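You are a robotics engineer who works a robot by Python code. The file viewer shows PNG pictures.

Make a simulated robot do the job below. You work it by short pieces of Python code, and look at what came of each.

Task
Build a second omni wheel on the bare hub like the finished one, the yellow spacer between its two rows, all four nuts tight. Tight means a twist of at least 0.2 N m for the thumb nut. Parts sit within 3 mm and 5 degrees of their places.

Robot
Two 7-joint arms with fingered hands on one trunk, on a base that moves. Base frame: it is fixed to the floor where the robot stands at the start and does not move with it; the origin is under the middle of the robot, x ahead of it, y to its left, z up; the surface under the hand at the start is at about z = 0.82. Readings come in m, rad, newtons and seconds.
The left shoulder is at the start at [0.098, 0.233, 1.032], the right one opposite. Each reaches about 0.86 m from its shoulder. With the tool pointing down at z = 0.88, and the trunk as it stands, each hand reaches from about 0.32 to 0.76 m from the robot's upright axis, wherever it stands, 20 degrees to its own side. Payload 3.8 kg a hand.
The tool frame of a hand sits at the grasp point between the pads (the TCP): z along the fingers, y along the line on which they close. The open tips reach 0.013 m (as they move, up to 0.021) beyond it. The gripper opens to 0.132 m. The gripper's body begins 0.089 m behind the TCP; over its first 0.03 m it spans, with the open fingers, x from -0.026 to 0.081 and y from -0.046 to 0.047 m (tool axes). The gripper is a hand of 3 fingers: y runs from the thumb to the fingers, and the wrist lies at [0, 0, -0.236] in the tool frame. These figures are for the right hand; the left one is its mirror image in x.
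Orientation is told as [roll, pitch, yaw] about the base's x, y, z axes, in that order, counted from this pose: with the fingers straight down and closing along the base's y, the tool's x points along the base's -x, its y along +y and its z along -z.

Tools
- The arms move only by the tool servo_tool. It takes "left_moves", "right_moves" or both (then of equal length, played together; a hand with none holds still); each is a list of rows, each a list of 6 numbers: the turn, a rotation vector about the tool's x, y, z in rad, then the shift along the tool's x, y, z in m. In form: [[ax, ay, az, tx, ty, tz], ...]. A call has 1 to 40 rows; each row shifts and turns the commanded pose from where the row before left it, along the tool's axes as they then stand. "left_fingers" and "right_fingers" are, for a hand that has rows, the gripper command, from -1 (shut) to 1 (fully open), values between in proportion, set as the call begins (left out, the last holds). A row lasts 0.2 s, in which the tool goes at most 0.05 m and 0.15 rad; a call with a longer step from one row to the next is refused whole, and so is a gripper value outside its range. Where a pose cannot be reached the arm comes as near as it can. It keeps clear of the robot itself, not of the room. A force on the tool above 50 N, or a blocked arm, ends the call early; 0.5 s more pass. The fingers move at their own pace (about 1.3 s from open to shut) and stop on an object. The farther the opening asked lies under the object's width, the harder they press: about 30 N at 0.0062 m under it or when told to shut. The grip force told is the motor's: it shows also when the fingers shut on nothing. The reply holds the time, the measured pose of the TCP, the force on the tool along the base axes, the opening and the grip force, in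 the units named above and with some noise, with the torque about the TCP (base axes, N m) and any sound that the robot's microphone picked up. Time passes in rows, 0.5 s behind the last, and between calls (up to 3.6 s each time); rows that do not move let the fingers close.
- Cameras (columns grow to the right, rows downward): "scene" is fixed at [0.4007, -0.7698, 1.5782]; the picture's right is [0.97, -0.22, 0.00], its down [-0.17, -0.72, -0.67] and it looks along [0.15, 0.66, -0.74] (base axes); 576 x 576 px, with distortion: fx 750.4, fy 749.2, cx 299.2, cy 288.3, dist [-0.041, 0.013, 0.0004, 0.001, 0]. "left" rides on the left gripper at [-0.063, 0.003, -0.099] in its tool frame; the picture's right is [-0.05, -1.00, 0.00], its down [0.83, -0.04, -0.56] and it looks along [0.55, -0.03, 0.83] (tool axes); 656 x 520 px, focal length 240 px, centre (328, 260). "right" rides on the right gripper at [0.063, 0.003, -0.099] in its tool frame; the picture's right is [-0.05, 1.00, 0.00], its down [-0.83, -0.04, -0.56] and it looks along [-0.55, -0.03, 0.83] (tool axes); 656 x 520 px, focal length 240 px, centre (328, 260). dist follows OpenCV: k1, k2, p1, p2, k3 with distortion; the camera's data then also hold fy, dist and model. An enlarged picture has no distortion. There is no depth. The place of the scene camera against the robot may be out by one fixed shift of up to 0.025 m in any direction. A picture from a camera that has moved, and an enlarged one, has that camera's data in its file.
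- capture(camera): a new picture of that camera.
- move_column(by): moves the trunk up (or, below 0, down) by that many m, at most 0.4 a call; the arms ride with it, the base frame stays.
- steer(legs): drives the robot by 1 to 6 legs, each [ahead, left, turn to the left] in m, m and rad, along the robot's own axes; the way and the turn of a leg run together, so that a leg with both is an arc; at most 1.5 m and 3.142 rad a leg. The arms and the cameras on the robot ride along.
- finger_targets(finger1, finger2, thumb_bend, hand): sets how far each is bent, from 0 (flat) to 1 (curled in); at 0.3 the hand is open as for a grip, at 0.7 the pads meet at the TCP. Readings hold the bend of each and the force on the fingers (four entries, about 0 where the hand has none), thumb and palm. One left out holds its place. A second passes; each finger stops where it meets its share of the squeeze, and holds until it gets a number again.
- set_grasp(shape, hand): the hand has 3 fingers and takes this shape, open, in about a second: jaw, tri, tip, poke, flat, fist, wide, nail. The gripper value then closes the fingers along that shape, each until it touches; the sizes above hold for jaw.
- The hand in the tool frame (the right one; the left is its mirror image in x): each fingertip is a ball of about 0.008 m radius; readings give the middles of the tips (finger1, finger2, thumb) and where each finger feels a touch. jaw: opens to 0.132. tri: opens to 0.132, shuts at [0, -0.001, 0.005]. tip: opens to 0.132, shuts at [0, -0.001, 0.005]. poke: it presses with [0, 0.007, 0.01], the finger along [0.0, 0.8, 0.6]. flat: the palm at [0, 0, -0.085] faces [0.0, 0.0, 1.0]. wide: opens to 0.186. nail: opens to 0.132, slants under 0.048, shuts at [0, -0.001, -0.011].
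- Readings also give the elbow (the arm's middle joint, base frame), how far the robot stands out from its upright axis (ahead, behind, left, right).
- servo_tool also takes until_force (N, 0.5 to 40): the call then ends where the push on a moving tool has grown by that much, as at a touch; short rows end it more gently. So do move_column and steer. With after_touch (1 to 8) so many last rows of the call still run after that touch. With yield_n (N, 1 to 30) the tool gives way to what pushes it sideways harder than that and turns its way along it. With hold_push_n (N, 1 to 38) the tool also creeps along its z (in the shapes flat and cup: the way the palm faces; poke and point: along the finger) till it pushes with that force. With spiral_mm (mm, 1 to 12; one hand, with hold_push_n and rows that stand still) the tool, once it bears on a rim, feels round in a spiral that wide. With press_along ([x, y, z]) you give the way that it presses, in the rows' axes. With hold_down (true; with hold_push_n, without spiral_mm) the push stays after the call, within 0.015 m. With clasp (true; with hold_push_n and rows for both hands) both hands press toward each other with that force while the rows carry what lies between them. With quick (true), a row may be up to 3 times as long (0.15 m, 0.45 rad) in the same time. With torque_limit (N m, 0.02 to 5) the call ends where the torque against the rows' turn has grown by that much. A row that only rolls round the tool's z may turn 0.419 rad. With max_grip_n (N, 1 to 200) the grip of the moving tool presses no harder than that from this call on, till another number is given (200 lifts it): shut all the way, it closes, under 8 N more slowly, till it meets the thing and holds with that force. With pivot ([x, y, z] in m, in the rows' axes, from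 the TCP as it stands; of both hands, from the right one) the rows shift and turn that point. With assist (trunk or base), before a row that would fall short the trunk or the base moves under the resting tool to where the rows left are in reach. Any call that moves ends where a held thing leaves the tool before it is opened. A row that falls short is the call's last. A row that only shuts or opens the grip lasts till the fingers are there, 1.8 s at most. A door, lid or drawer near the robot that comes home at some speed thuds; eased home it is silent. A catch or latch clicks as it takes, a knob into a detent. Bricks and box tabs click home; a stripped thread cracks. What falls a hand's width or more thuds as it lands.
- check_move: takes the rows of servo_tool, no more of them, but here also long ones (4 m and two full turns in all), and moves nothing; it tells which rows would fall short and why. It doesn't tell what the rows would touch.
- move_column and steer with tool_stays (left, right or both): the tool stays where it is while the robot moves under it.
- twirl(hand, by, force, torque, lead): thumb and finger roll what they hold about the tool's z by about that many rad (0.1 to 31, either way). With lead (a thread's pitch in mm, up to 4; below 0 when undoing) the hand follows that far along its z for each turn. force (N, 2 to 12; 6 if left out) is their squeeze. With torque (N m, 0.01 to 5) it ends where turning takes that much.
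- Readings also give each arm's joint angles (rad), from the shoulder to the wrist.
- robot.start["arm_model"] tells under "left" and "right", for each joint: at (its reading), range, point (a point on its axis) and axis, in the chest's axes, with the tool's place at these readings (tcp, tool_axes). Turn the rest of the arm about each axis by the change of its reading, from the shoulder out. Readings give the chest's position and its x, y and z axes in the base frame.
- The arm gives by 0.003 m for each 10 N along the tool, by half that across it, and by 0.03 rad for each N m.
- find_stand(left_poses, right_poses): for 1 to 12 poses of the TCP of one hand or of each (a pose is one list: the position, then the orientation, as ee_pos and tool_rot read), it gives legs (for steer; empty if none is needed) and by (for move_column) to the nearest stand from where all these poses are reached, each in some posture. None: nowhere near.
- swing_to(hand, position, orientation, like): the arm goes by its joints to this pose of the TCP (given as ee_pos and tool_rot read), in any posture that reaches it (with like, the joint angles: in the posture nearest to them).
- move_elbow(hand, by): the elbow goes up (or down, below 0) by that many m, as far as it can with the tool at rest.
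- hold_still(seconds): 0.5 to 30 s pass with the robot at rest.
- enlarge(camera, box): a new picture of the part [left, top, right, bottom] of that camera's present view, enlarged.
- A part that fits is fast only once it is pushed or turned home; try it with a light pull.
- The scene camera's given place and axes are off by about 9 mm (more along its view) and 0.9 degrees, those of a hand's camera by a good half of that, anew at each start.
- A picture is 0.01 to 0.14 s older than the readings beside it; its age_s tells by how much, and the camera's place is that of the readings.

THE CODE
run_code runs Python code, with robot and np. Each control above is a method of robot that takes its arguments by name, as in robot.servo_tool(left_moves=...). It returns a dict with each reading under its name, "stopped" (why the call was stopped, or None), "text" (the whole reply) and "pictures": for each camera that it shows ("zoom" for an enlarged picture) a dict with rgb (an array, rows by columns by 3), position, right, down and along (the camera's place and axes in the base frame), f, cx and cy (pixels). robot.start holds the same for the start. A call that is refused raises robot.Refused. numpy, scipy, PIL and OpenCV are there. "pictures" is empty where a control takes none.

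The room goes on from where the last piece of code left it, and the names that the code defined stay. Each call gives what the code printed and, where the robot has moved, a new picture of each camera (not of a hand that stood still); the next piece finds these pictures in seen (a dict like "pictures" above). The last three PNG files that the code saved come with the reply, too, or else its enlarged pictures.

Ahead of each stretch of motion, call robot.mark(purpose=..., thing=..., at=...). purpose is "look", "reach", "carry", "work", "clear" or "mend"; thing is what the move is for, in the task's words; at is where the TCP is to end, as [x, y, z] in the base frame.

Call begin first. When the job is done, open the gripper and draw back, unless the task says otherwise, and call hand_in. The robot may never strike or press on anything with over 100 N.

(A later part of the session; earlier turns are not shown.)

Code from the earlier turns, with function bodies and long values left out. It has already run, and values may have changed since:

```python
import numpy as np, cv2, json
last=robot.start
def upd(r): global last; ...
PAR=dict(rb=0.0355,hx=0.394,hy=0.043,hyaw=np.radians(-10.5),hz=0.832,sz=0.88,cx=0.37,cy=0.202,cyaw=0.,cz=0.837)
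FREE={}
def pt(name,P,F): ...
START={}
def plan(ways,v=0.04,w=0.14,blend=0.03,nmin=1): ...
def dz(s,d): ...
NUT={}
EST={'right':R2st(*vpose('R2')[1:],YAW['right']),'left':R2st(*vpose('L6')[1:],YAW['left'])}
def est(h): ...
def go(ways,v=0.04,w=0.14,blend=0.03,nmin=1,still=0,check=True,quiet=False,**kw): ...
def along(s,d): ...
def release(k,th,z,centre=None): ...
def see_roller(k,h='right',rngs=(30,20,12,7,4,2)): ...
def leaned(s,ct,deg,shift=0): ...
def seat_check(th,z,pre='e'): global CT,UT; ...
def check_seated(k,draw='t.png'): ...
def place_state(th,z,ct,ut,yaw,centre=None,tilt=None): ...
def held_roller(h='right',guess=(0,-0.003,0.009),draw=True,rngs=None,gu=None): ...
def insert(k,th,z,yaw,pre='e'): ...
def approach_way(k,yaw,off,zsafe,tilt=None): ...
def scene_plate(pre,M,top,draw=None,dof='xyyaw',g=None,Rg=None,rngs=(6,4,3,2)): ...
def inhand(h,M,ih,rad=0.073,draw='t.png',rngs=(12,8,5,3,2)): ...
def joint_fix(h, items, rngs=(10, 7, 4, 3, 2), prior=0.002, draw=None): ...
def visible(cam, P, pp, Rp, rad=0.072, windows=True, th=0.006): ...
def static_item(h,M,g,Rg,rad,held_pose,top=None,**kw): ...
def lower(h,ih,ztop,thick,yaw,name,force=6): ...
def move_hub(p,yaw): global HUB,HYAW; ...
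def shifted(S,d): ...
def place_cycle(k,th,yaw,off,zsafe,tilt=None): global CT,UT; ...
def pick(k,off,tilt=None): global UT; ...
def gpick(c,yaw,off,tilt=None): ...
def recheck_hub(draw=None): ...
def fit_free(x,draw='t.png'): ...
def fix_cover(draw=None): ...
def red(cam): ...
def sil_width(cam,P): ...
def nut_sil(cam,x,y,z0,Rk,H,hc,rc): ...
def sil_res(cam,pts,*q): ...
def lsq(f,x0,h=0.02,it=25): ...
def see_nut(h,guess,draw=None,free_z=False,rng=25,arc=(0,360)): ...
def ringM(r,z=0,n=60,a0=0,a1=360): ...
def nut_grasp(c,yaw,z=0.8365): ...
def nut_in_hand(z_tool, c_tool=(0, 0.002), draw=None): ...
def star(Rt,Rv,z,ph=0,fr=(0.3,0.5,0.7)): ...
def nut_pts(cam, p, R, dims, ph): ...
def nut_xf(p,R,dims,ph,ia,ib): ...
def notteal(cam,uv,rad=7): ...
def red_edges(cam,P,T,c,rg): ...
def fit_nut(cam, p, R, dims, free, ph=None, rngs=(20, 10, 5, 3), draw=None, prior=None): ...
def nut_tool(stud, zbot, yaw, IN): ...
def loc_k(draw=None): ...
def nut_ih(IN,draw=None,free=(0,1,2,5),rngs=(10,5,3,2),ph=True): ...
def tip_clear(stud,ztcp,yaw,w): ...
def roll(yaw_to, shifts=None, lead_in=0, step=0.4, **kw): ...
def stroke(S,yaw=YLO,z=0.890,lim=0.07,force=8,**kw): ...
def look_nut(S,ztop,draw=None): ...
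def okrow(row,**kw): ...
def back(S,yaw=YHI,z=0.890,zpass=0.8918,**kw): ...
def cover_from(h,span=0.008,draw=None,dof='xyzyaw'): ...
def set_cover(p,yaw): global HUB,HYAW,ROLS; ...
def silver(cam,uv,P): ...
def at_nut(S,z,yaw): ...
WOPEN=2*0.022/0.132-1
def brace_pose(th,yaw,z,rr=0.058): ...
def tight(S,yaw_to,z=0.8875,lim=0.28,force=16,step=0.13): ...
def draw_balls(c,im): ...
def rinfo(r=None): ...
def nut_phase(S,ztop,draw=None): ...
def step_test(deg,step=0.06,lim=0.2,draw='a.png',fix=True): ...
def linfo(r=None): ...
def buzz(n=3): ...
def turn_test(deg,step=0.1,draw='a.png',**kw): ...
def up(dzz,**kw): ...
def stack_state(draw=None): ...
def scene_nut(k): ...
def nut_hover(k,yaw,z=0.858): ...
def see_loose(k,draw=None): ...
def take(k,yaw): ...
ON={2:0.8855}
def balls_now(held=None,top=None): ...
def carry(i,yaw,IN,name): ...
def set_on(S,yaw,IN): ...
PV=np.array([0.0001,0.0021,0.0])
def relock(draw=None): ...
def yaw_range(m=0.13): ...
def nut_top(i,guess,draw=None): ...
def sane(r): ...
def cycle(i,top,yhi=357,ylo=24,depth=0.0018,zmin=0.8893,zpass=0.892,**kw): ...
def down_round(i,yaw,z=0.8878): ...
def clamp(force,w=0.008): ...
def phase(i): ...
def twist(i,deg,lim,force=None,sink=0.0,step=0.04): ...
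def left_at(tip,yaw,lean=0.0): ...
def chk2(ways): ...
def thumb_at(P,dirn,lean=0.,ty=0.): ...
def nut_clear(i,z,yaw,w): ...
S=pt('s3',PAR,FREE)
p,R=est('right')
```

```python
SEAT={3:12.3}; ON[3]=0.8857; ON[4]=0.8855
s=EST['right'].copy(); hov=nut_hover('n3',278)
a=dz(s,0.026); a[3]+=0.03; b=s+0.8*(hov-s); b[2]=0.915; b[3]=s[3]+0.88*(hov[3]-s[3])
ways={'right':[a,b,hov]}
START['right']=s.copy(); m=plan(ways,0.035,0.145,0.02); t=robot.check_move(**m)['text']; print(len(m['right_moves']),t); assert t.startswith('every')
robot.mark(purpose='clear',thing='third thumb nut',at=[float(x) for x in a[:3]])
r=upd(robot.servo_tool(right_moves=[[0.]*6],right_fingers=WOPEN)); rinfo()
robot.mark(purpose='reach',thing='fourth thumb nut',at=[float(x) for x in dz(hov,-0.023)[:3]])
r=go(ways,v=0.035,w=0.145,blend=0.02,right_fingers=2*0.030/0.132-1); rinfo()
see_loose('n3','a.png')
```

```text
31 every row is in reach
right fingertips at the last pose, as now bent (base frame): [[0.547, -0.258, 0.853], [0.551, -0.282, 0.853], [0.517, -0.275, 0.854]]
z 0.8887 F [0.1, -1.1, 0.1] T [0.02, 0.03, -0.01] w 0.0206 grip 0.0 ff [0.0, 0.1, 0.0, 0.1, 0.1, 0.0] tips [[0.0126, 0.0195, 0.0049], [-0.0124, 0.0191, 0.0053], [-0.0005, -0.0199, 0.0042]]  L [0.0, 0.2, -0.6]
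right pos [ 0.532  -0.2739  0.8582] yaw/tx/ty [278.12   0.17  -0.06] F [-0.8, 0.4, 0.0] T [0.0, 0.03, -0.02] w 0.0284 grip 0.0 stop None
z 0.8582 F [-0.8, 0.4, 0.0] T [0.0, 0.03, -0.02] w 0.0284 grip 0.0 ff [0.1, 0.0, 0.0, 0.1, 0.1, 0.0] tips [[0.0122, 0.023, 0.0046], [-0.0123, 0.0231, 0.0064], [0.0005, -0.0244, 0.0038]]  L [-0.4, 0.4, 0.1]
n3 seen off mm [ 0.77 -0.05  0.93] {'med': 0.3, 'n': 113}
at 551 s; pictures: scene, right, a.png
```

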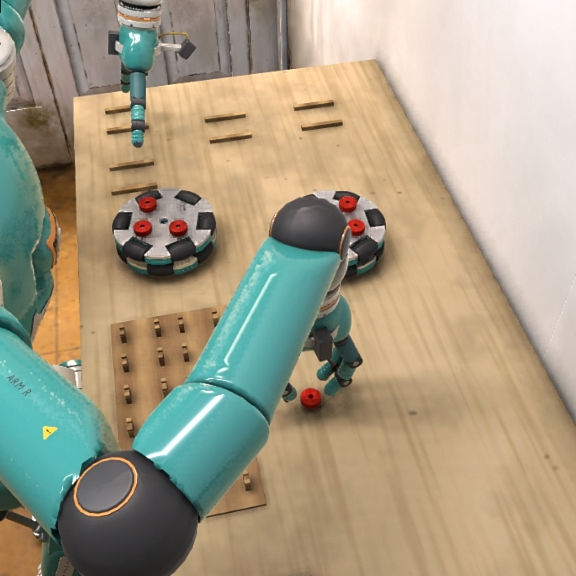

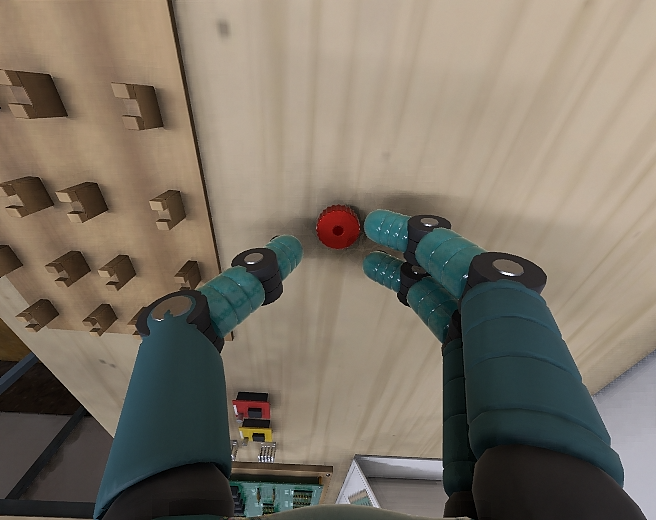

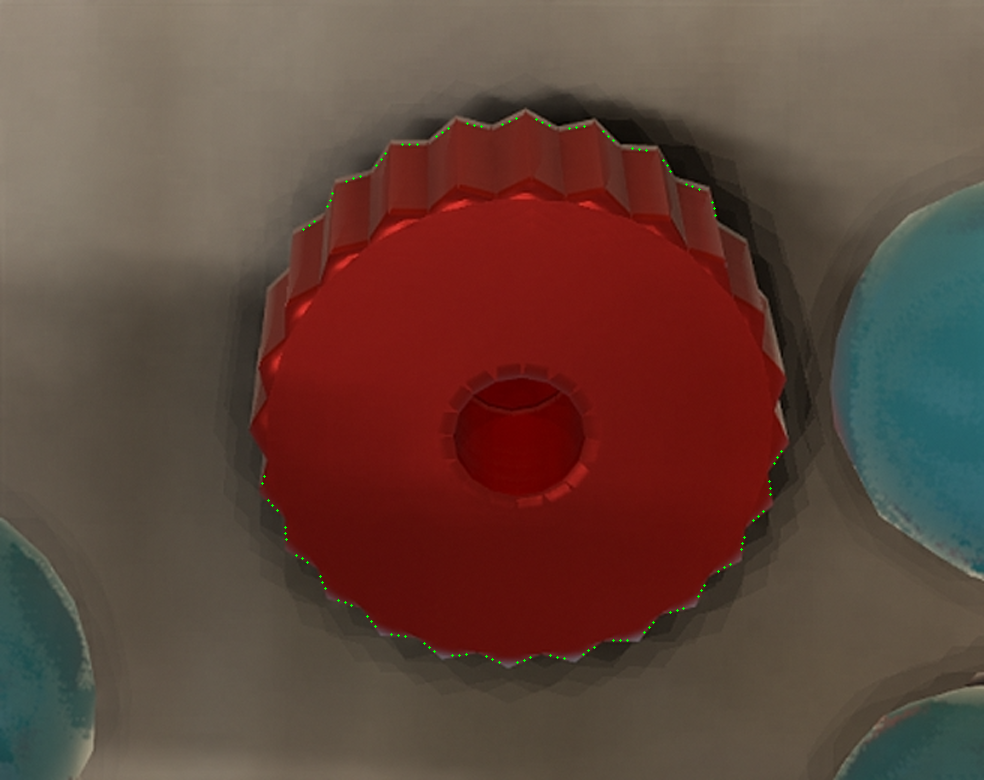

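```python
IN=take('n3',278); assert last['right_width']>0.013 and abs(IN[0][2])<0.0027
NUT.pop('n3')
S,IN=carry(1,350,IN,'fourth thumb nut'); print(yaw_range())
```

```text
right pos [ 0.5349 -0.2725  0.8349] yaw/tx/ty [278.12   0.17  -0.06] F [0.4, 0.4, -0.4] T [-0.01, 0.0, 0.04] w 0.0286 grip 0.0 stop None
z 0.835 F [-0.1, 0.7, 0.3] T [-0.01, -0.01, -0.01] w 0.0159 grip 8.4 ff [3.9, 4.1, 0.0, 0.0, 7.6, 0.0] tips [[0.0124, 0.0173, 0.0046], [-0.0117, 0.0153, 0.0054], [0.0001, -0.0158, 0.0044]] right_touch: [[0.0079, 0.0119, 0.0062], [-0.0063, 0.0118, 0.0047], [0.0011, -0.0098, 0.0036]] L [-0.1, 0.2, 0.8]
in tool [0.8197 2.4743 0.591 ] {'med': 0.42, 'n': 78}
right pos [0.433  0.0458 0.8987] yaw/tx/ty [349.63  -0.11  -0.29] F [0.1, 0.2, 0.5] T [0.0, -0.01, 0.02] w 0.0155 grip 7.8 stop None
z 0.8987 F [0.1, 0.2, 0.5] T [0.0, -0.01, 0.02] w 0.0155 grip 7.8 ff [4.0, 4.0, 0.0, 0.1, 7.5, 0.1] tips [[0.0124, 0.0173, 0.0046], [-0.0117, 0.0153, 0.0054], [0.0001, -0.0158, 0.0044]] right_touch: [[0.0085, 0.0112, 0.0049], [-0.0074, 0.0119, 0.0052], [0.001, -0.0095, 0.0038]] L [0.2, -0.5, -0.2]
right sees plate off by mm [-0.59  1.08 -0.83] yaw -0.05 {'med': 0.31, 'inl': 198, 'n': 214}
nut in tool [0.89 2.58 0.43] world [0.4319 0.0467 0.8993] tilt [-0.15 -0.19] {'med': 0.29, 'n': 72}
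nut axis off mm [ 1.3968 -0.4336 18.1731]
(np.float64(15.870166387407158), np.float64(360.962646394702))
at 557 s; pictures: scene, right, a.png, b.png
```

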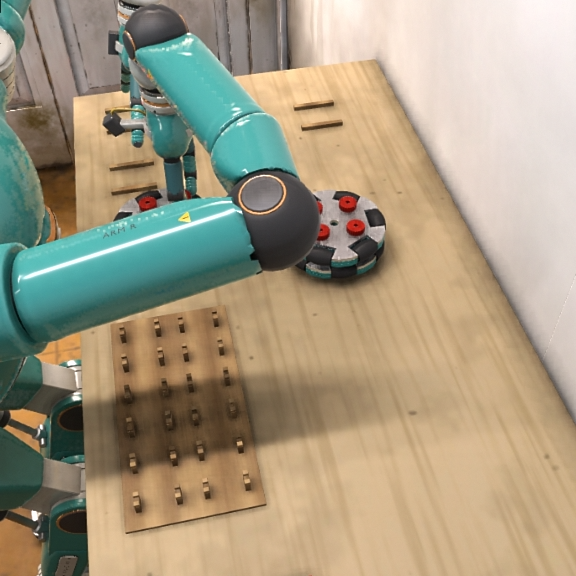

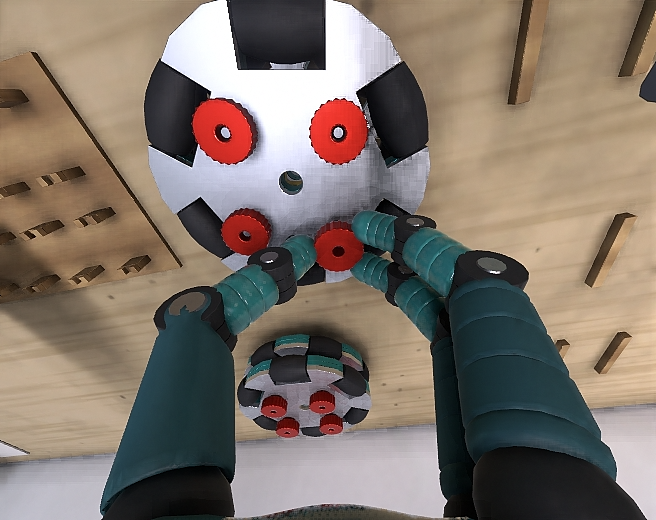

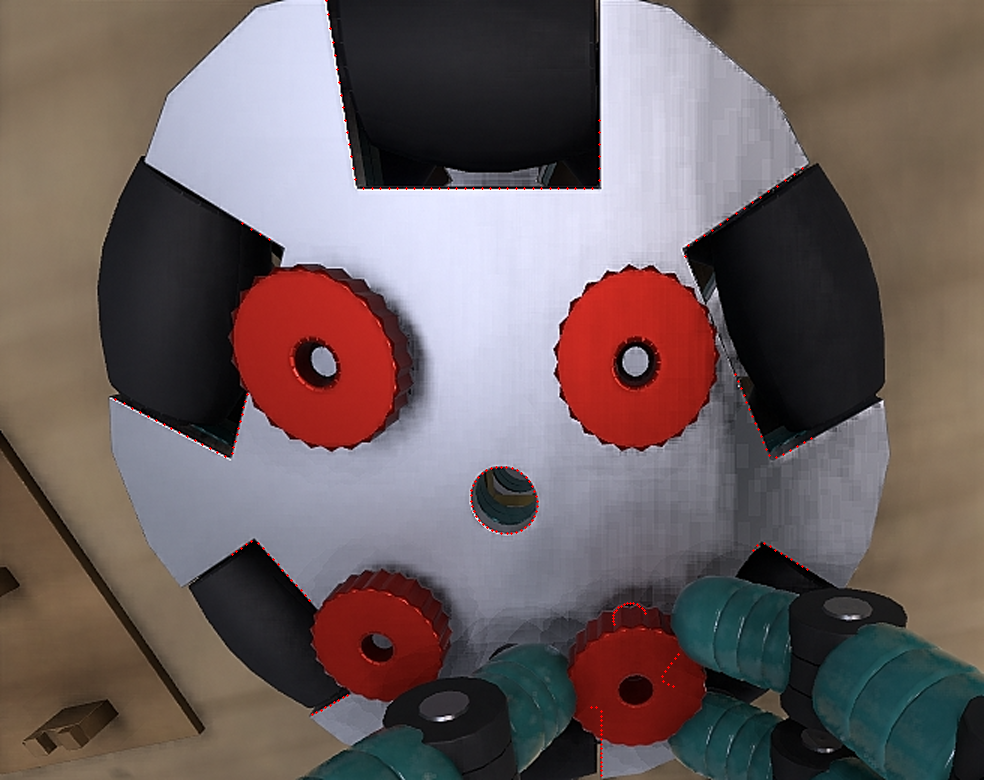

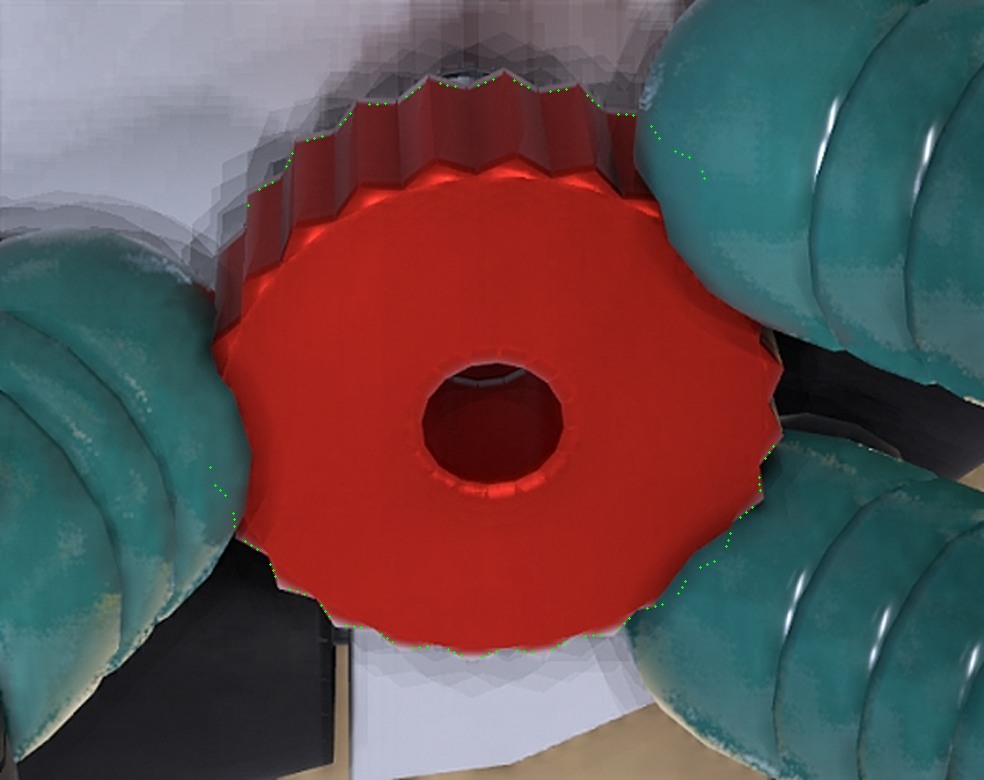

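```python
IN=set_on(S,350,IN); print(EST['right'])
rows=[[0,0,0.385,0,0,0]]*15
print(robot.check_move(right_moves=rows)['text'].split('\n')[0])
```

```text
right pos [0.4313 0.0444 0.8906] yaw/tx/ty [350.26   0.34  -0.23] F [-0.9, -0.3, 0.9] T [-0.01, 0.01, 0.0] w 0.0144 grip 8.3 stop stopped in row 10 (right hand): the force on the tool changed by as much as was asked; the commanded pose now lies on the row's line, as far along as the tool got
z 0.8906 F [-0.9, -0.3, 0.9] T [-0.01, 0.01, 0.0] w 0.0144 grip 8.3 ff [4.5, 3.5, 0.0, 0.0, 6.9, 0.0] tips [[0.012, 0.0152, 0.0039], [-0.0117, 0.0125, 0.0037], [0.0001, -0.0149, 0.0034]] right_touch: [[0.0084, 0.0107, 0.0042], [-0.0076, 0.01, 0.0048], [0.0011, -0.0104, 0.0041]] L [-0.2, 0.7, 0.2]
right sees plate off by mm [-0.2   0.4   0.38] yaw 0.06 {'med': 0.28, 'inl': 192, 'n': 208}
nut in tool [1.01 2.24 0.15] world [0.4307 0.0464 0.8901] tilt [-0.22  0.19] {'med': 0.33, 'n': 62}
nut top off mm [ 0.19   -0.7488  8.9359]
[ 0.4313  0.044   0.8902  6.1122  0.006  -0.004 ]
every row is in reach
at 560 s; pictures: scene, right, a.png
```

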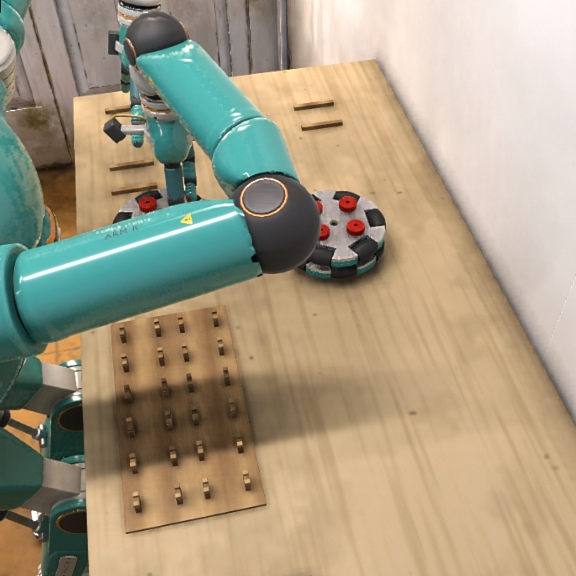

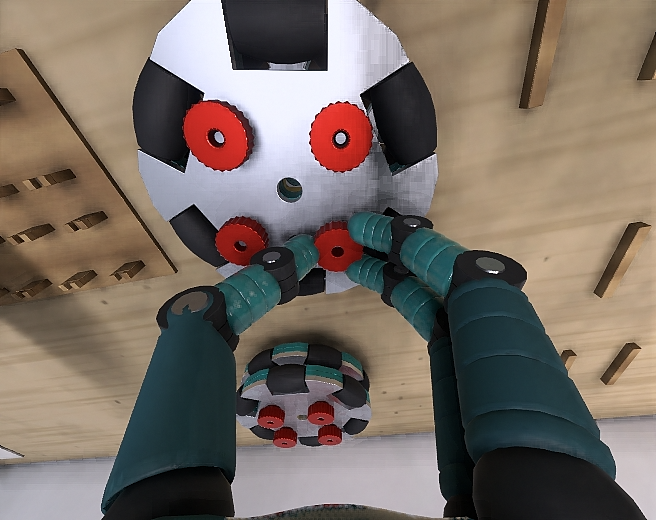

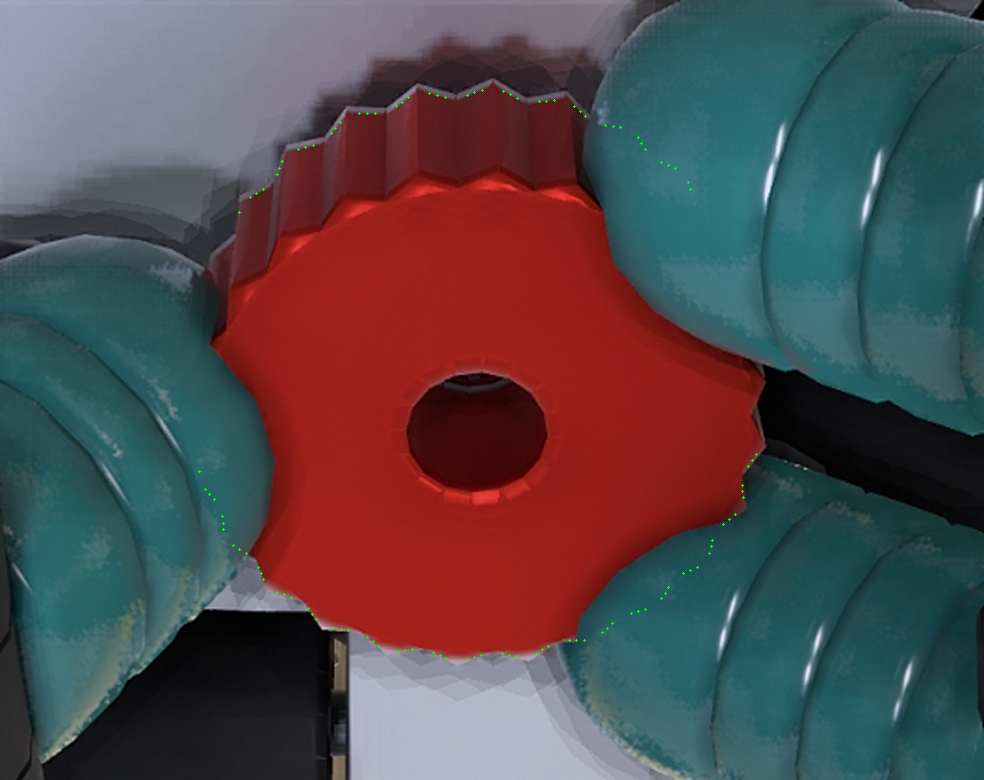

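```python
ON[1]=0.8901
S=pt('s1',PAR,FREE)
robot.mark(purpose='work',thing='fourth thumb nut',at=[float(S[0]),float(S[1]),0.888])
r=stroke(S,yaw=18,z=0.8894)
if not r['stopped']: sane(r)
relock(); pn=nut_top(1,0.8892,'a.png'); top=pn[2]; print(yaw_range())
```

```text
yaw 17.6 dt 3.7 F [2.1, -2.4, 0.4] T [0.0, -0.02, 0.05] w 0.0148 ff [4.0, 3.5, 0.0, 0.1, 8.2, 0.0] L [0.4, -0.2, -0.3] | None | []
  wheel off mm [-0.7  1.  -0.2] yaw 77.0 {'med': 0.22, 'inl': 172, 'n': 186}
  nut off mm [ 0.1  -0.85] top 0.8893 phase to hub 10.7 in tool [1.  1.8 0. ] {'med': 0.29, 'n': 62}
(np.float64(3.1517262420530483), np.float64(348.2442062493479))
at 564 s; pictures: scene, right, a.png
```

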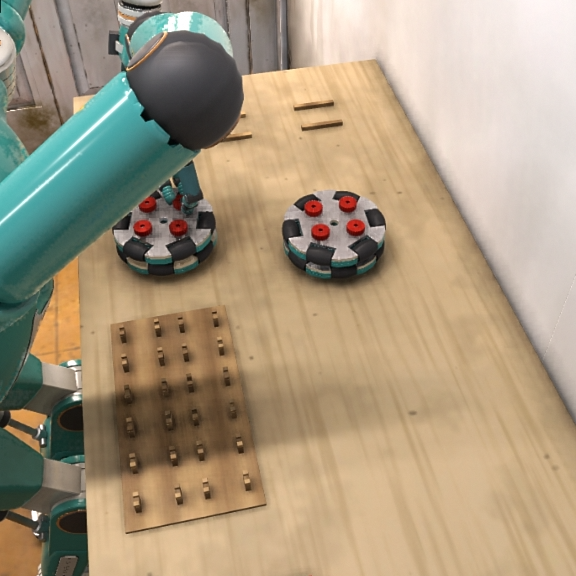

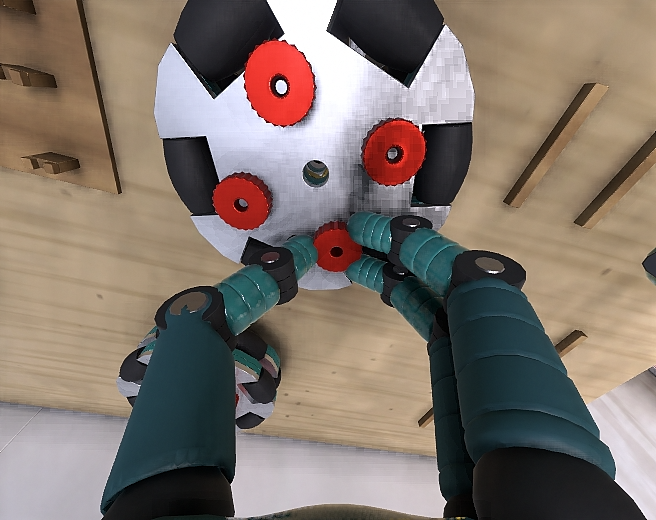

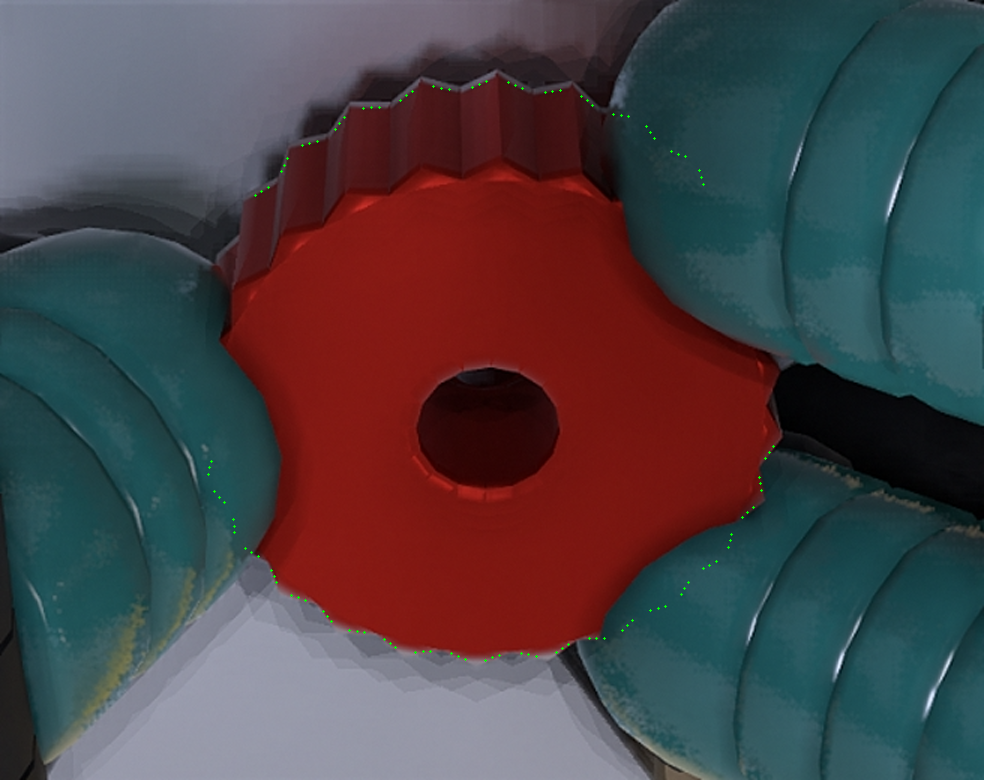

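```python
r,top=cycle(1,top,yhi=356,ylo=9,zpass=0.8928)
assert not r['stopped']
r,top=cycle(1,top,yhi=356,ylo=9,zpass=0.8928)
assert not r['stopped']
r,top=cycle(1,top,yhi=356,ylo=9,zpass=0.8925,zmin=0.889,depth=0.0015)
S=pt('s1',PAR,FREE)
for z,w in((0.8882,0.016),(0.8882,0.022)):
    print(z,w,[(y,round(float(tip_clear(S,z,y,w)),1),round(float(nut_clear(1,z,y,w)),1)) for y in range(360,0,-10)])
```

```text
yaw 356.4 dt 4.3 F [0.8, 1.0, 1.0] T [-0.01, -0.01, 0.04] w 0.0213 ff [0.6, 1.0, 0.0, 0.0, 0.8, 0.0] L [-0.7, -0.6, 0.8] | None | []
  wheel off mm [ 0.1 -0.5  0.1] yaw 77.2 {'med': 0.25, 'inl': 190, 'n': 196}
yaw 8.8 dt 4.2 F [-2.2, 0.6, 0.0] T [-0.03, 0.0, 0.0] w 0.0191 ff [4.2, 3.2, 0.0, 0.0, 4.4, 0.0] L [1.0, 0.1, 0.6] | None | []
  wheel off mm [0.7 0.4 0.1] yaw 77.6 {'med': 0.22, 'inl': 175, 'n': 187}
  nut off mm [ 0.08 -0.87] top 0.8887 phase to hub 0.3 in tool [-0.2  1.1  1.1] {'med': 0.31, 'n': 75}
yaw 356.4 dt 3.7 F [0.2, 0.6, 1.3] T [-0.02, 0.0, -0.03] w 0.0217 ff [1.5, 0.9, 0.0, 0.1, 0.5, 0.0] L [-0.2, -1.0, -0.3] | None | []
  wheel off mm [ 0.1  0.4 -0.3] yaw 77.6 {'med': 0.26, 'inl': 188, 'n': 196}
yaw 8.3 dt 4.0 F [-2.9, -0.7, 0.8] T [-0.04, -0.03, 0.03] w 0.0197 ff [5.1, 3.1, 0.1, 0.0, 5.8, 0.0] L [-0.1, -0.2, -0.2] | None | []
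  wheel off mm [0.4 1.  0.5] yaw 77.7 {'med': 0.21, 'inl': 176, 'n': 187}
  nut off mm [ 0.13 -0.83] top 0.8877 phase to hub 13.4 in tool [-1.4  2.   0.8] {'med': 0.29, 'n': 74}
yaw 356.4 dt 3.7 F [-2.4, -1.7, 1.4] T [-0.03, 0.0, -0.02] w 0.0214 ff [1.2, 0.1, 0.0, 0.0, 3.2, 0.0] L [-0.5, -0.4, 0.3] | None | []
  wheel off mm [-1.3 -0.3 -0.1] yaw 77.6 {'med': 0.27, 'inl': 186, 'n': 196}
yaw 8.4 dt 4.0 F [2.5, 1.7, 0.8] T [-0.01, -0.01, 0.01] w 0.0171 ff [3.8, 5.6, 0.1, 0.0, 5.9, 0.1] L [0.3, 0.2, -0.4] | None | []
  wheel off mm [-0.9  0.5  0.1] yaw 77.0 {'med': 0.2, 'inl': 172, 'n': 188}
  nut off mm [ 0.13 -0.87] top 0.8872 phase to hub 3.3 in tool [1.1 1.6 1.2] {'med': 0.34, 'n': 75}
0.8882 0.016 [(360, -0.9, 2.7), (350, -0.6, 1.5), (340, 0.1, 1.9), (330, 1.1, 3.6), (320, 1.6, 6.6), (310, 0.3, 10.4), (300, -0.5, 12.9), (290, -0.9, 8.8), (280, -0.9, 5.3), (270, -0.4, 2.7), (260, 0.4, 1.5), (250, 1.4, 1.9), (240, 2.6, 3.6), (230, 4.4, 6.6), (220, 6.7, 6.1), (210, 7.3, 3.5), (200, 6.7, 2.2), (190, 4.6, 2.3), (180, 2.8, 2.8), (170, 1.5, 4.7), (160, 0.7, 3.7), (150, 0.3, 2.4), (140, 0.3, 2.1), (130, 0.7, 2.6), (120, 1.4, 3.5), (110, 2.4, 2.2), (100, 3.5, 2.3), (90, 5.2, 2.8), (80, 7.3, 4.7), (70, 8.2, 3.7), (60, 6.1, 2.4), (50, 3.9, 2.1), (40, 2.0, 2.6), (30, 0.6, 4.5), (20, -0.3, 7.5), (10, -0.8, 5.3)]
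0.8882 0.022 [(360, -1.8, 0.4), (350, -1.6, -1.0), (340, -1.1, -0.6), (330, -0.1, 1.5), (320, 0.0, 5.0), (310, -1.1, 9.5), (300, -1.7, 12.3), (290, -1.8, 7.6), (280, -1.5, 3.4), (270, -0.9, 0.4), (260, 0.1, -1.0), (250, 1.1, -0.6), (240, 3.0, 1.5), (230, 5.3, 5.0), (220, 6.1, 5.5), (210, 5.3, 2.2), (200, 5.6, 0.1), (190, 3.8, -0.3), (180, 1.9, 1.0), (170, 0.5, 3.2), (160, -0.3, 2.3), (150, -0.7, 0.3), (140, -0.7, -0.4), (130, -0.2, 0.7), (120, 0.6, 2.2), (110, 1.4, 0.1), (100, 2.7, -0.3), (90, 4.7, 1.0), (80, 7.2, 3.2), (70, 6.3, 2.3), (60, 5.8, 0.3), (50, 4.4, -0.4), (40, 2.2, 0.7), (30, 0.4, 3.4), (20, -0.8, 7.2), (10, -1.6, 3.4)]
at 588 s; pictures: scene, right, a.png
```

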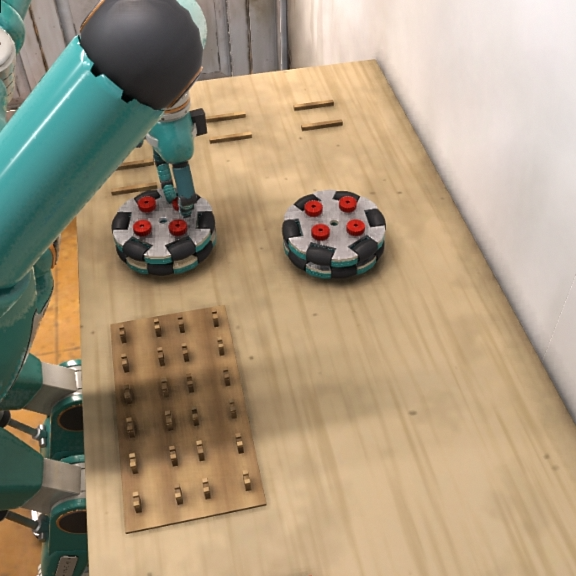

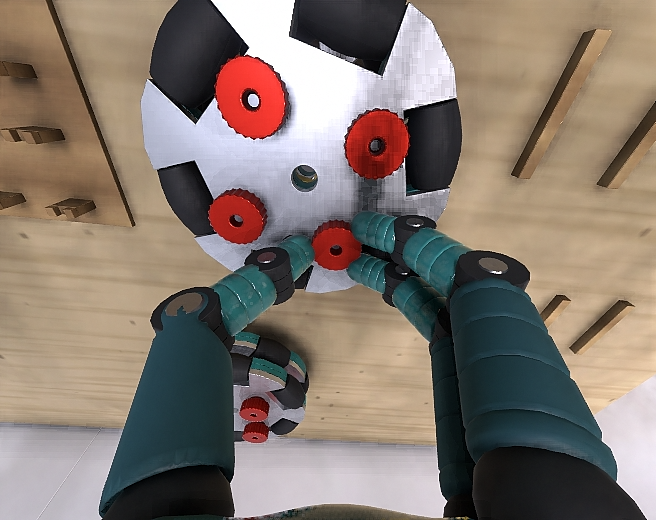

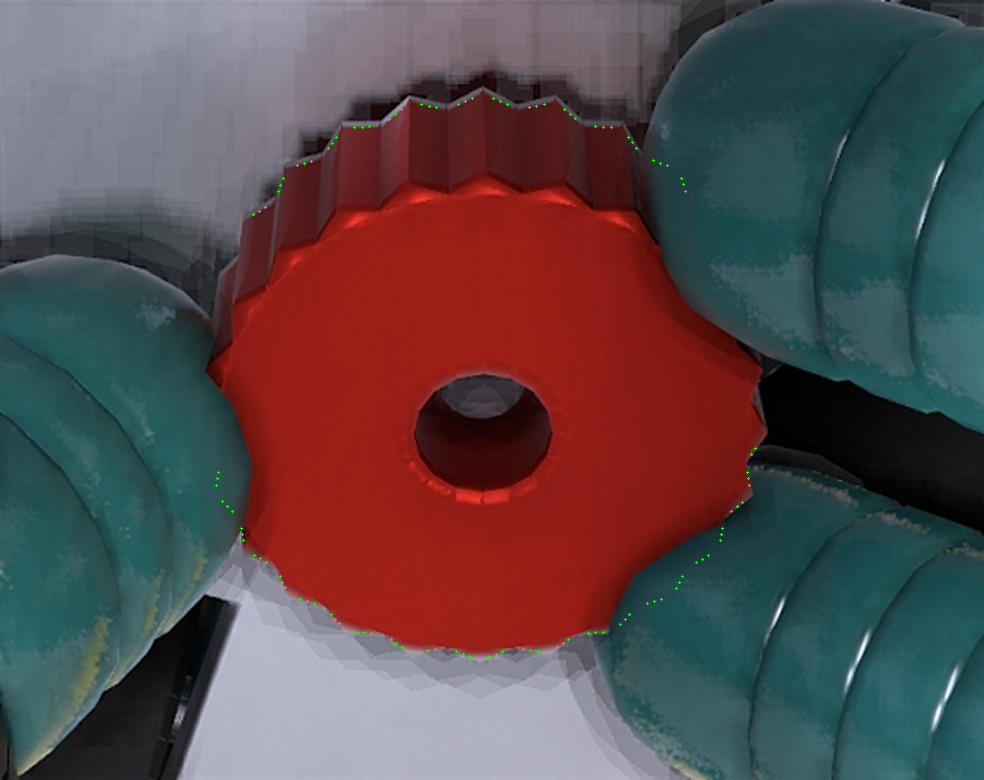

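```python
S=pt('s1',PAR,FREE)
back(S,yaw=356,z=0.8893,zpass=0.8925); relock(); S=pt('s1',PAR,FREE); print(EST['right'])
r=clamp(10); sane(r)
p,R=est('right'); c=p+R@PV; e=np.array([S[0],S[1],0.8886])-c; print(e*1e3)
r=roll(116,lambda u:e*u,step=0.38,torque_limit=0.08); sane(r)
relock(); S=pt('s1',PAR,FREE); p,R=est('right'); c=p+R@PV; e=np.array([S[0],S[1],0.8884])-c; print(e*1e3)
r=roll(9,lambda u:e*u,step=0.17,torque_limit=0.09); rinfo(); relock(); nut_top(1,0.8859,'a.png')
```

```text
yaw 356.4 dt 4.3 F [0.3, -0.6, -0.2] T [0.0, 0.02, 0.02] w 0.0213 ff [0.0, 0.1, 0.0, 0.1, 0.0, 0.0] L [-0.6, -0.4, 0.4] | None | []
  wheel off mm [ 0.8 -0.1 -0.7] yaw 77.0 {'med': 0.28, 'inl': 185, 'n': 198}
[ 0.4288  0.0467  0.8905  6.2202  0.     -0.003 ]
z 0.8907 F [0.2, -1.2, 0.5] T [-0.02, 0.0, -0.01] w 0.0156 grip 10.2 ff [3.6, 4.6, 0.0, 0.0, 9.2, 0.0] tips [[0.0122, 0.0153, 0.0045], [-0.0125, 0.0164, 0.0053], [0.0004, -0.0171, 0.0041]] right_touch: [[0.0072, 0.0113, 0.005], [-0.0077, 0.0118, 0.0047], [-0.0005, -0.0106, 0.005]] L [0.1, -0.7, 0.0]
[ 1.0136 -0.1576 -1.9092]
yaw 115.6 dt 2.9 F [1.1, -4.1, 0.5] T [-0.04, -0.02, 0.03] w 0.0156 ff [6.0, 6.2, 0.0, 0.0, 9.9, 0.0] L [0.4, -0.7, 0.0] | None | []
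  wheel off mm [-0.7  1.9 -0.4] yaw 77.1 {'med': 0.19, 'inl': 149, 'n': 157}
[-1.0813  2.0987 -0.8163]
yaw 9.0 dt 2.6 F [-1.4, -4.0, 3.7] T [-0.04, 0.02, 0.06] w 0.0157 ff [4.8, 5.4, 0.1, 0.1, 11.5, 0.0] L [-0.6, 0.2, 0.4] | None | []
z 0.8893 F [-1.4, -4.0, 3.7] T [-0.04, 0.02, 0.06] w 0.0157 grip 10.1 ff [4.8, 5.4, 0.1, 0.1, 11.5, 0.0] tips [[0.0121, 0.014, 0.0046], [-0.0119, 0.0149, 0.0051], [0.0001, -0.0175, 0.0041]] right_touch: [[0.0059, 0.0102, 0.0051], [-0.0073, 0.011, 0.0046], [-0.0007, -0.0113, 0.0038]] L [-0.6, 0.2, 0.4]
  wheel off mm [ 0.6 -0.5  0.1] yaw 77.6 {'med': 0.26, 'inl': 177, 'n': 188}
  nut off mm [ 0.2 -0.9] top 0.8864 phase to hub 1.4 in tool [-1.1  0.8  2.2] {'med': 0.35, 'n': 72}
at 599 s; pictures: scene, a.png
```

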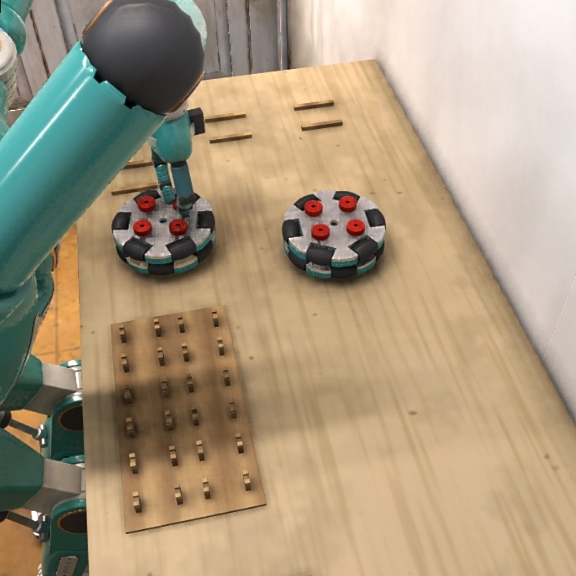

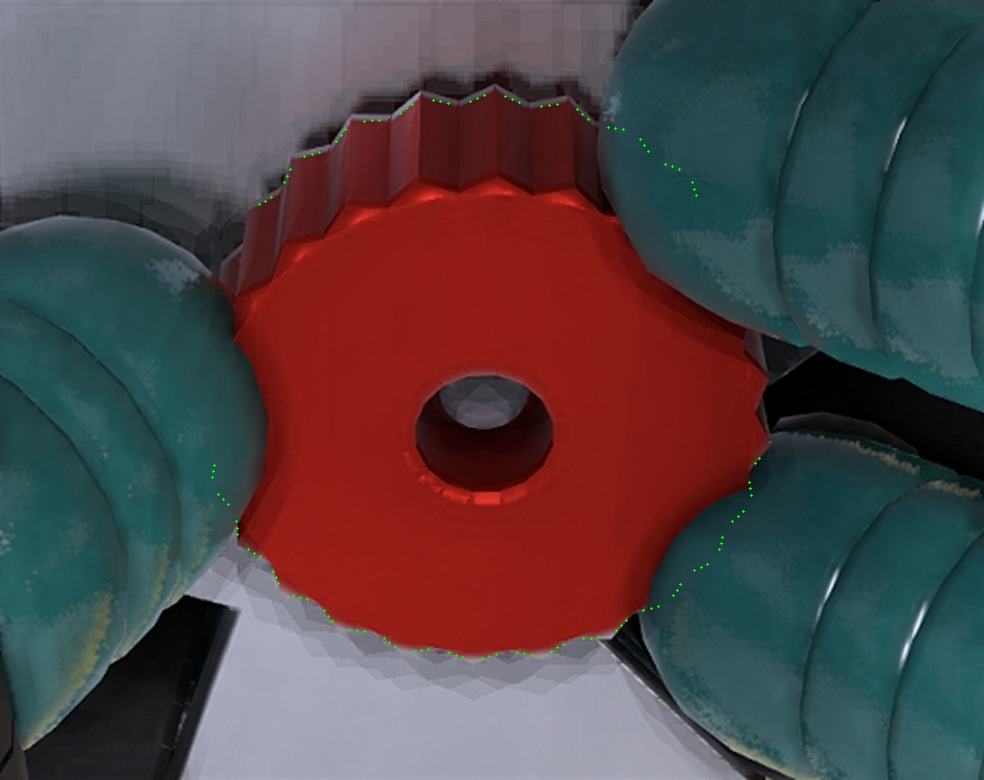

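```python
S=pt('s1',PAR,FREE)
back(S,yaw=226,z=0.888,zpass=0.8925); relock(); S=pt('s1',PAR,FREE); print(EST['right'])
p,R=est('right'); c=p+R@PV; e=np.array([S[0],S[1],0.888])-c; print(e*1e3)
```

```text
yaw 226.5 dt 4.0 F [2.0, -0.4, 4.7] T [0.03, 0.01, -0.02] w 0.0214 ff [0.1, 0.1, 0.0, 0.0, 0.1, 0.1] L [-0.4, -0.4, 0.7] | None | []
  wheel off mm [-0.7 -1.6  0.5] yaw 77.8 {'med': 0.21, 'inl': 137, 'n': 161}
[ 0.4285  0.0527  0.8868  3.9532 -0.003   0.002 ]
[-0.9582 -2.4247  1.147 ]
at 603 s; pictures: scene, right, 1252_zoom.png
```

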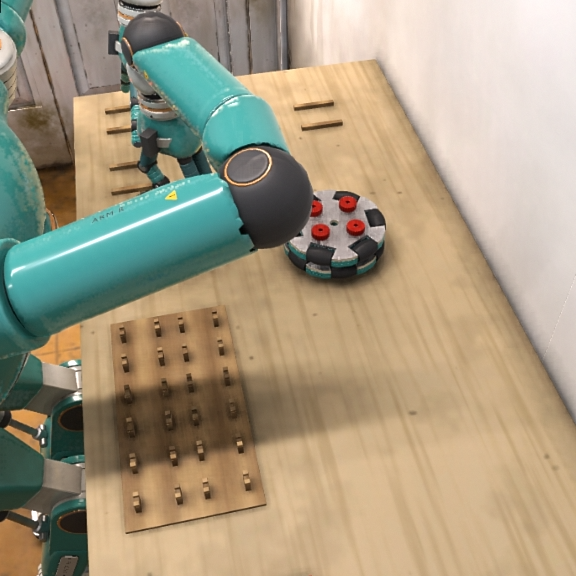

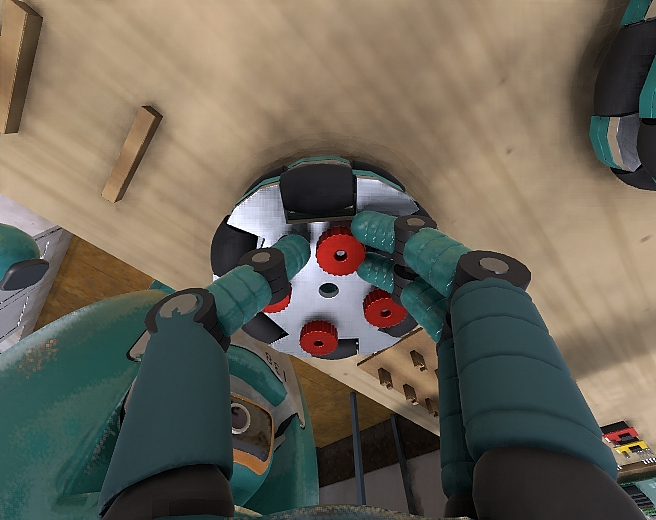

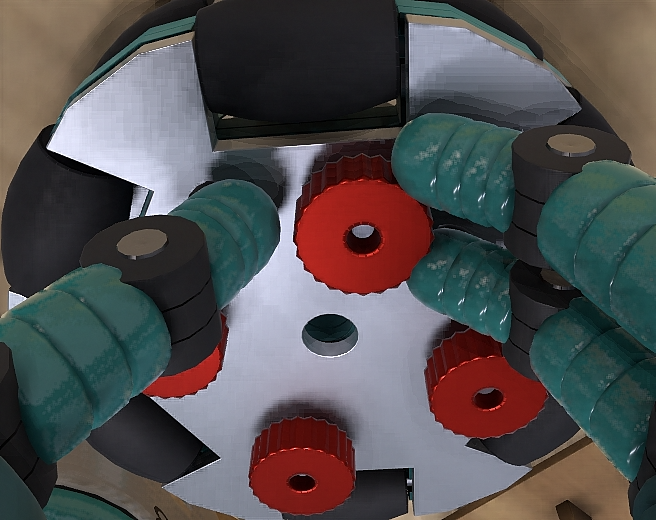

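```python
t=at_nut(S,0.8883,226)
r=go({'right':[t]},v=0.003,w=0.05); relock(); S=pt('s1',PAR,FREE)
p,R=est('right'); c=p+R@PV; e=np.array([S[0],S[1],0.888])-c; print(e*1e3)
assert abs(r['right_contact_force'][2])<2 and np.linalg.norm(e[:2])<0.0018 and abs(e[2])<0.0009
r=clamp(12); sane(r); print('phase',phase(1))
```

```text
right pos [0.4273 0.0519 0.8869] yaw/tx/ty [225.93   0.29  -0.11] F [0.5, -0.4, -0.4] T [0.02, -0.04, -0.02] w 0.0214 grip 0.0 stop None
  wheel off mm [ 0.6  0.3 -0.2] yaw 77.8 {'med': 0.29, 'inl': 153, 'n': 170}
[ 0.7019 -0.3078  0.0251]
z 0.8864 F [0.9, -0.3, -0.3] T [-0.04, -0.02, 0.01] w 0.0164 grip 12.2 ff [5.8, 5.5, 0.0, 0.0, 9.6, 0.1] tips [[0.0113, 0.0163, 0.0054], [-0.0125, 0.016, 0.0057], [-0.0006, -0.0163, 0.0039]] right_touch: [[0.009, 0.0121, 0.0043], [-0.0083, 0.0119, 0.0052], [-0.0004, -0.0094, 0.0038]] L [0.7, -0.3, 0.7]
phase 14.977295504099866
at 605 s; pictures: scene, right, 1256_zoom.png, 1258_zoom.png
```

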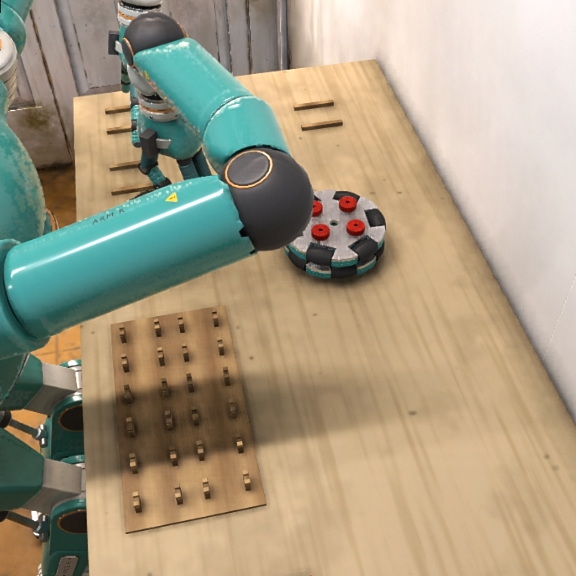

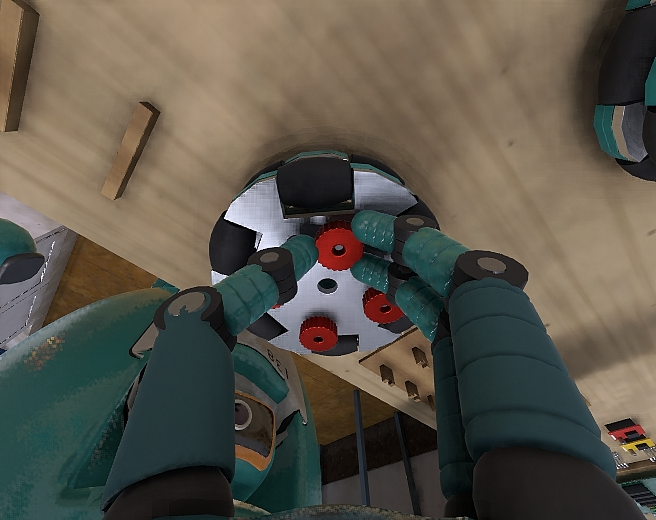

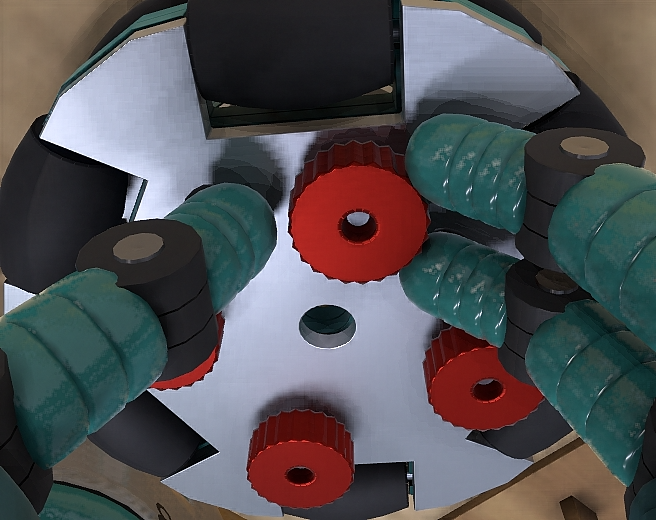

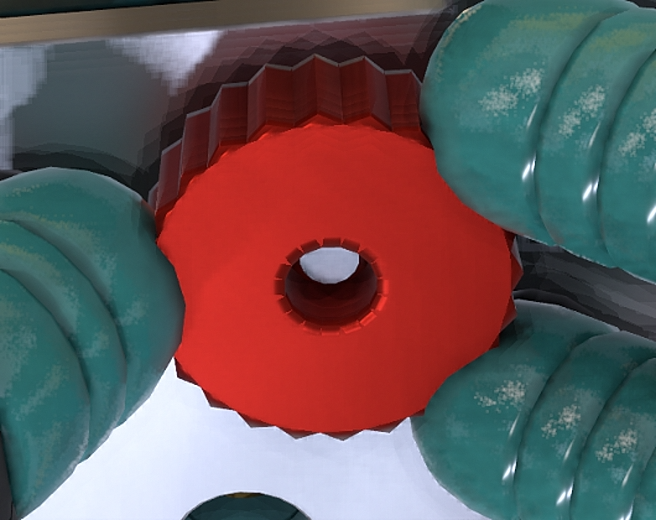

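```python
r=roll(100,lambda u:np.array([0.0005,0,0])*u,step=0.14,torque_limit=0.09); rinfo(); relock(); nut_top(1,0.8858,'a.png'); print(EST['right'])
```

```text
yaw 151.2 dt 6.8 F [1.2, 0.8, 0.1] T [0.01, 0.0, 0.01] w 0.0164 ff [8.3, 6.2, 0.0, 0.0, 12.3, 0.0] L [0.1, -0.5, 0.9] | stopped in row 10 (right hand): the torque grew by the amount asked; the commanded pose is now the measured one | []
z 0.8867 F [1.2, 0.8, 0.1] T [0.01, 0.0, 0.01] w 0.0164 grip 12.0 ff [8.3, 6.2, 0.0, 0.0, 12.3, 0.0] tips [[0.012, 0.0158, 0.0045], [-0.0116, 0.0152, 0.0055], [-0.0006, -0.0163, 0.0039]] right_touch: [[0.0087, 0.0124, 0.0052], [-0.0064, 0.0112, 0.0052], [0.0005, -0.0101, 0.0038]] L [0.1, -0.5, 0.9]
  wheel off mm [-0.7  1.4  0.4] yaw 77.7 {'med': 0.18, 'inl': 126, 'n': 141}
  nut off mm [ 0.8  -1.16] top 0.8852 phase to hub 3.2 in tool [1.  2.1 2. ] {'med': 0.7, 'n': 75}
[ 0.4301  0.0509  0.8872  2.639  -0.001  -0.001 ]
at 611 s; pictures: scene, right, a.png
```

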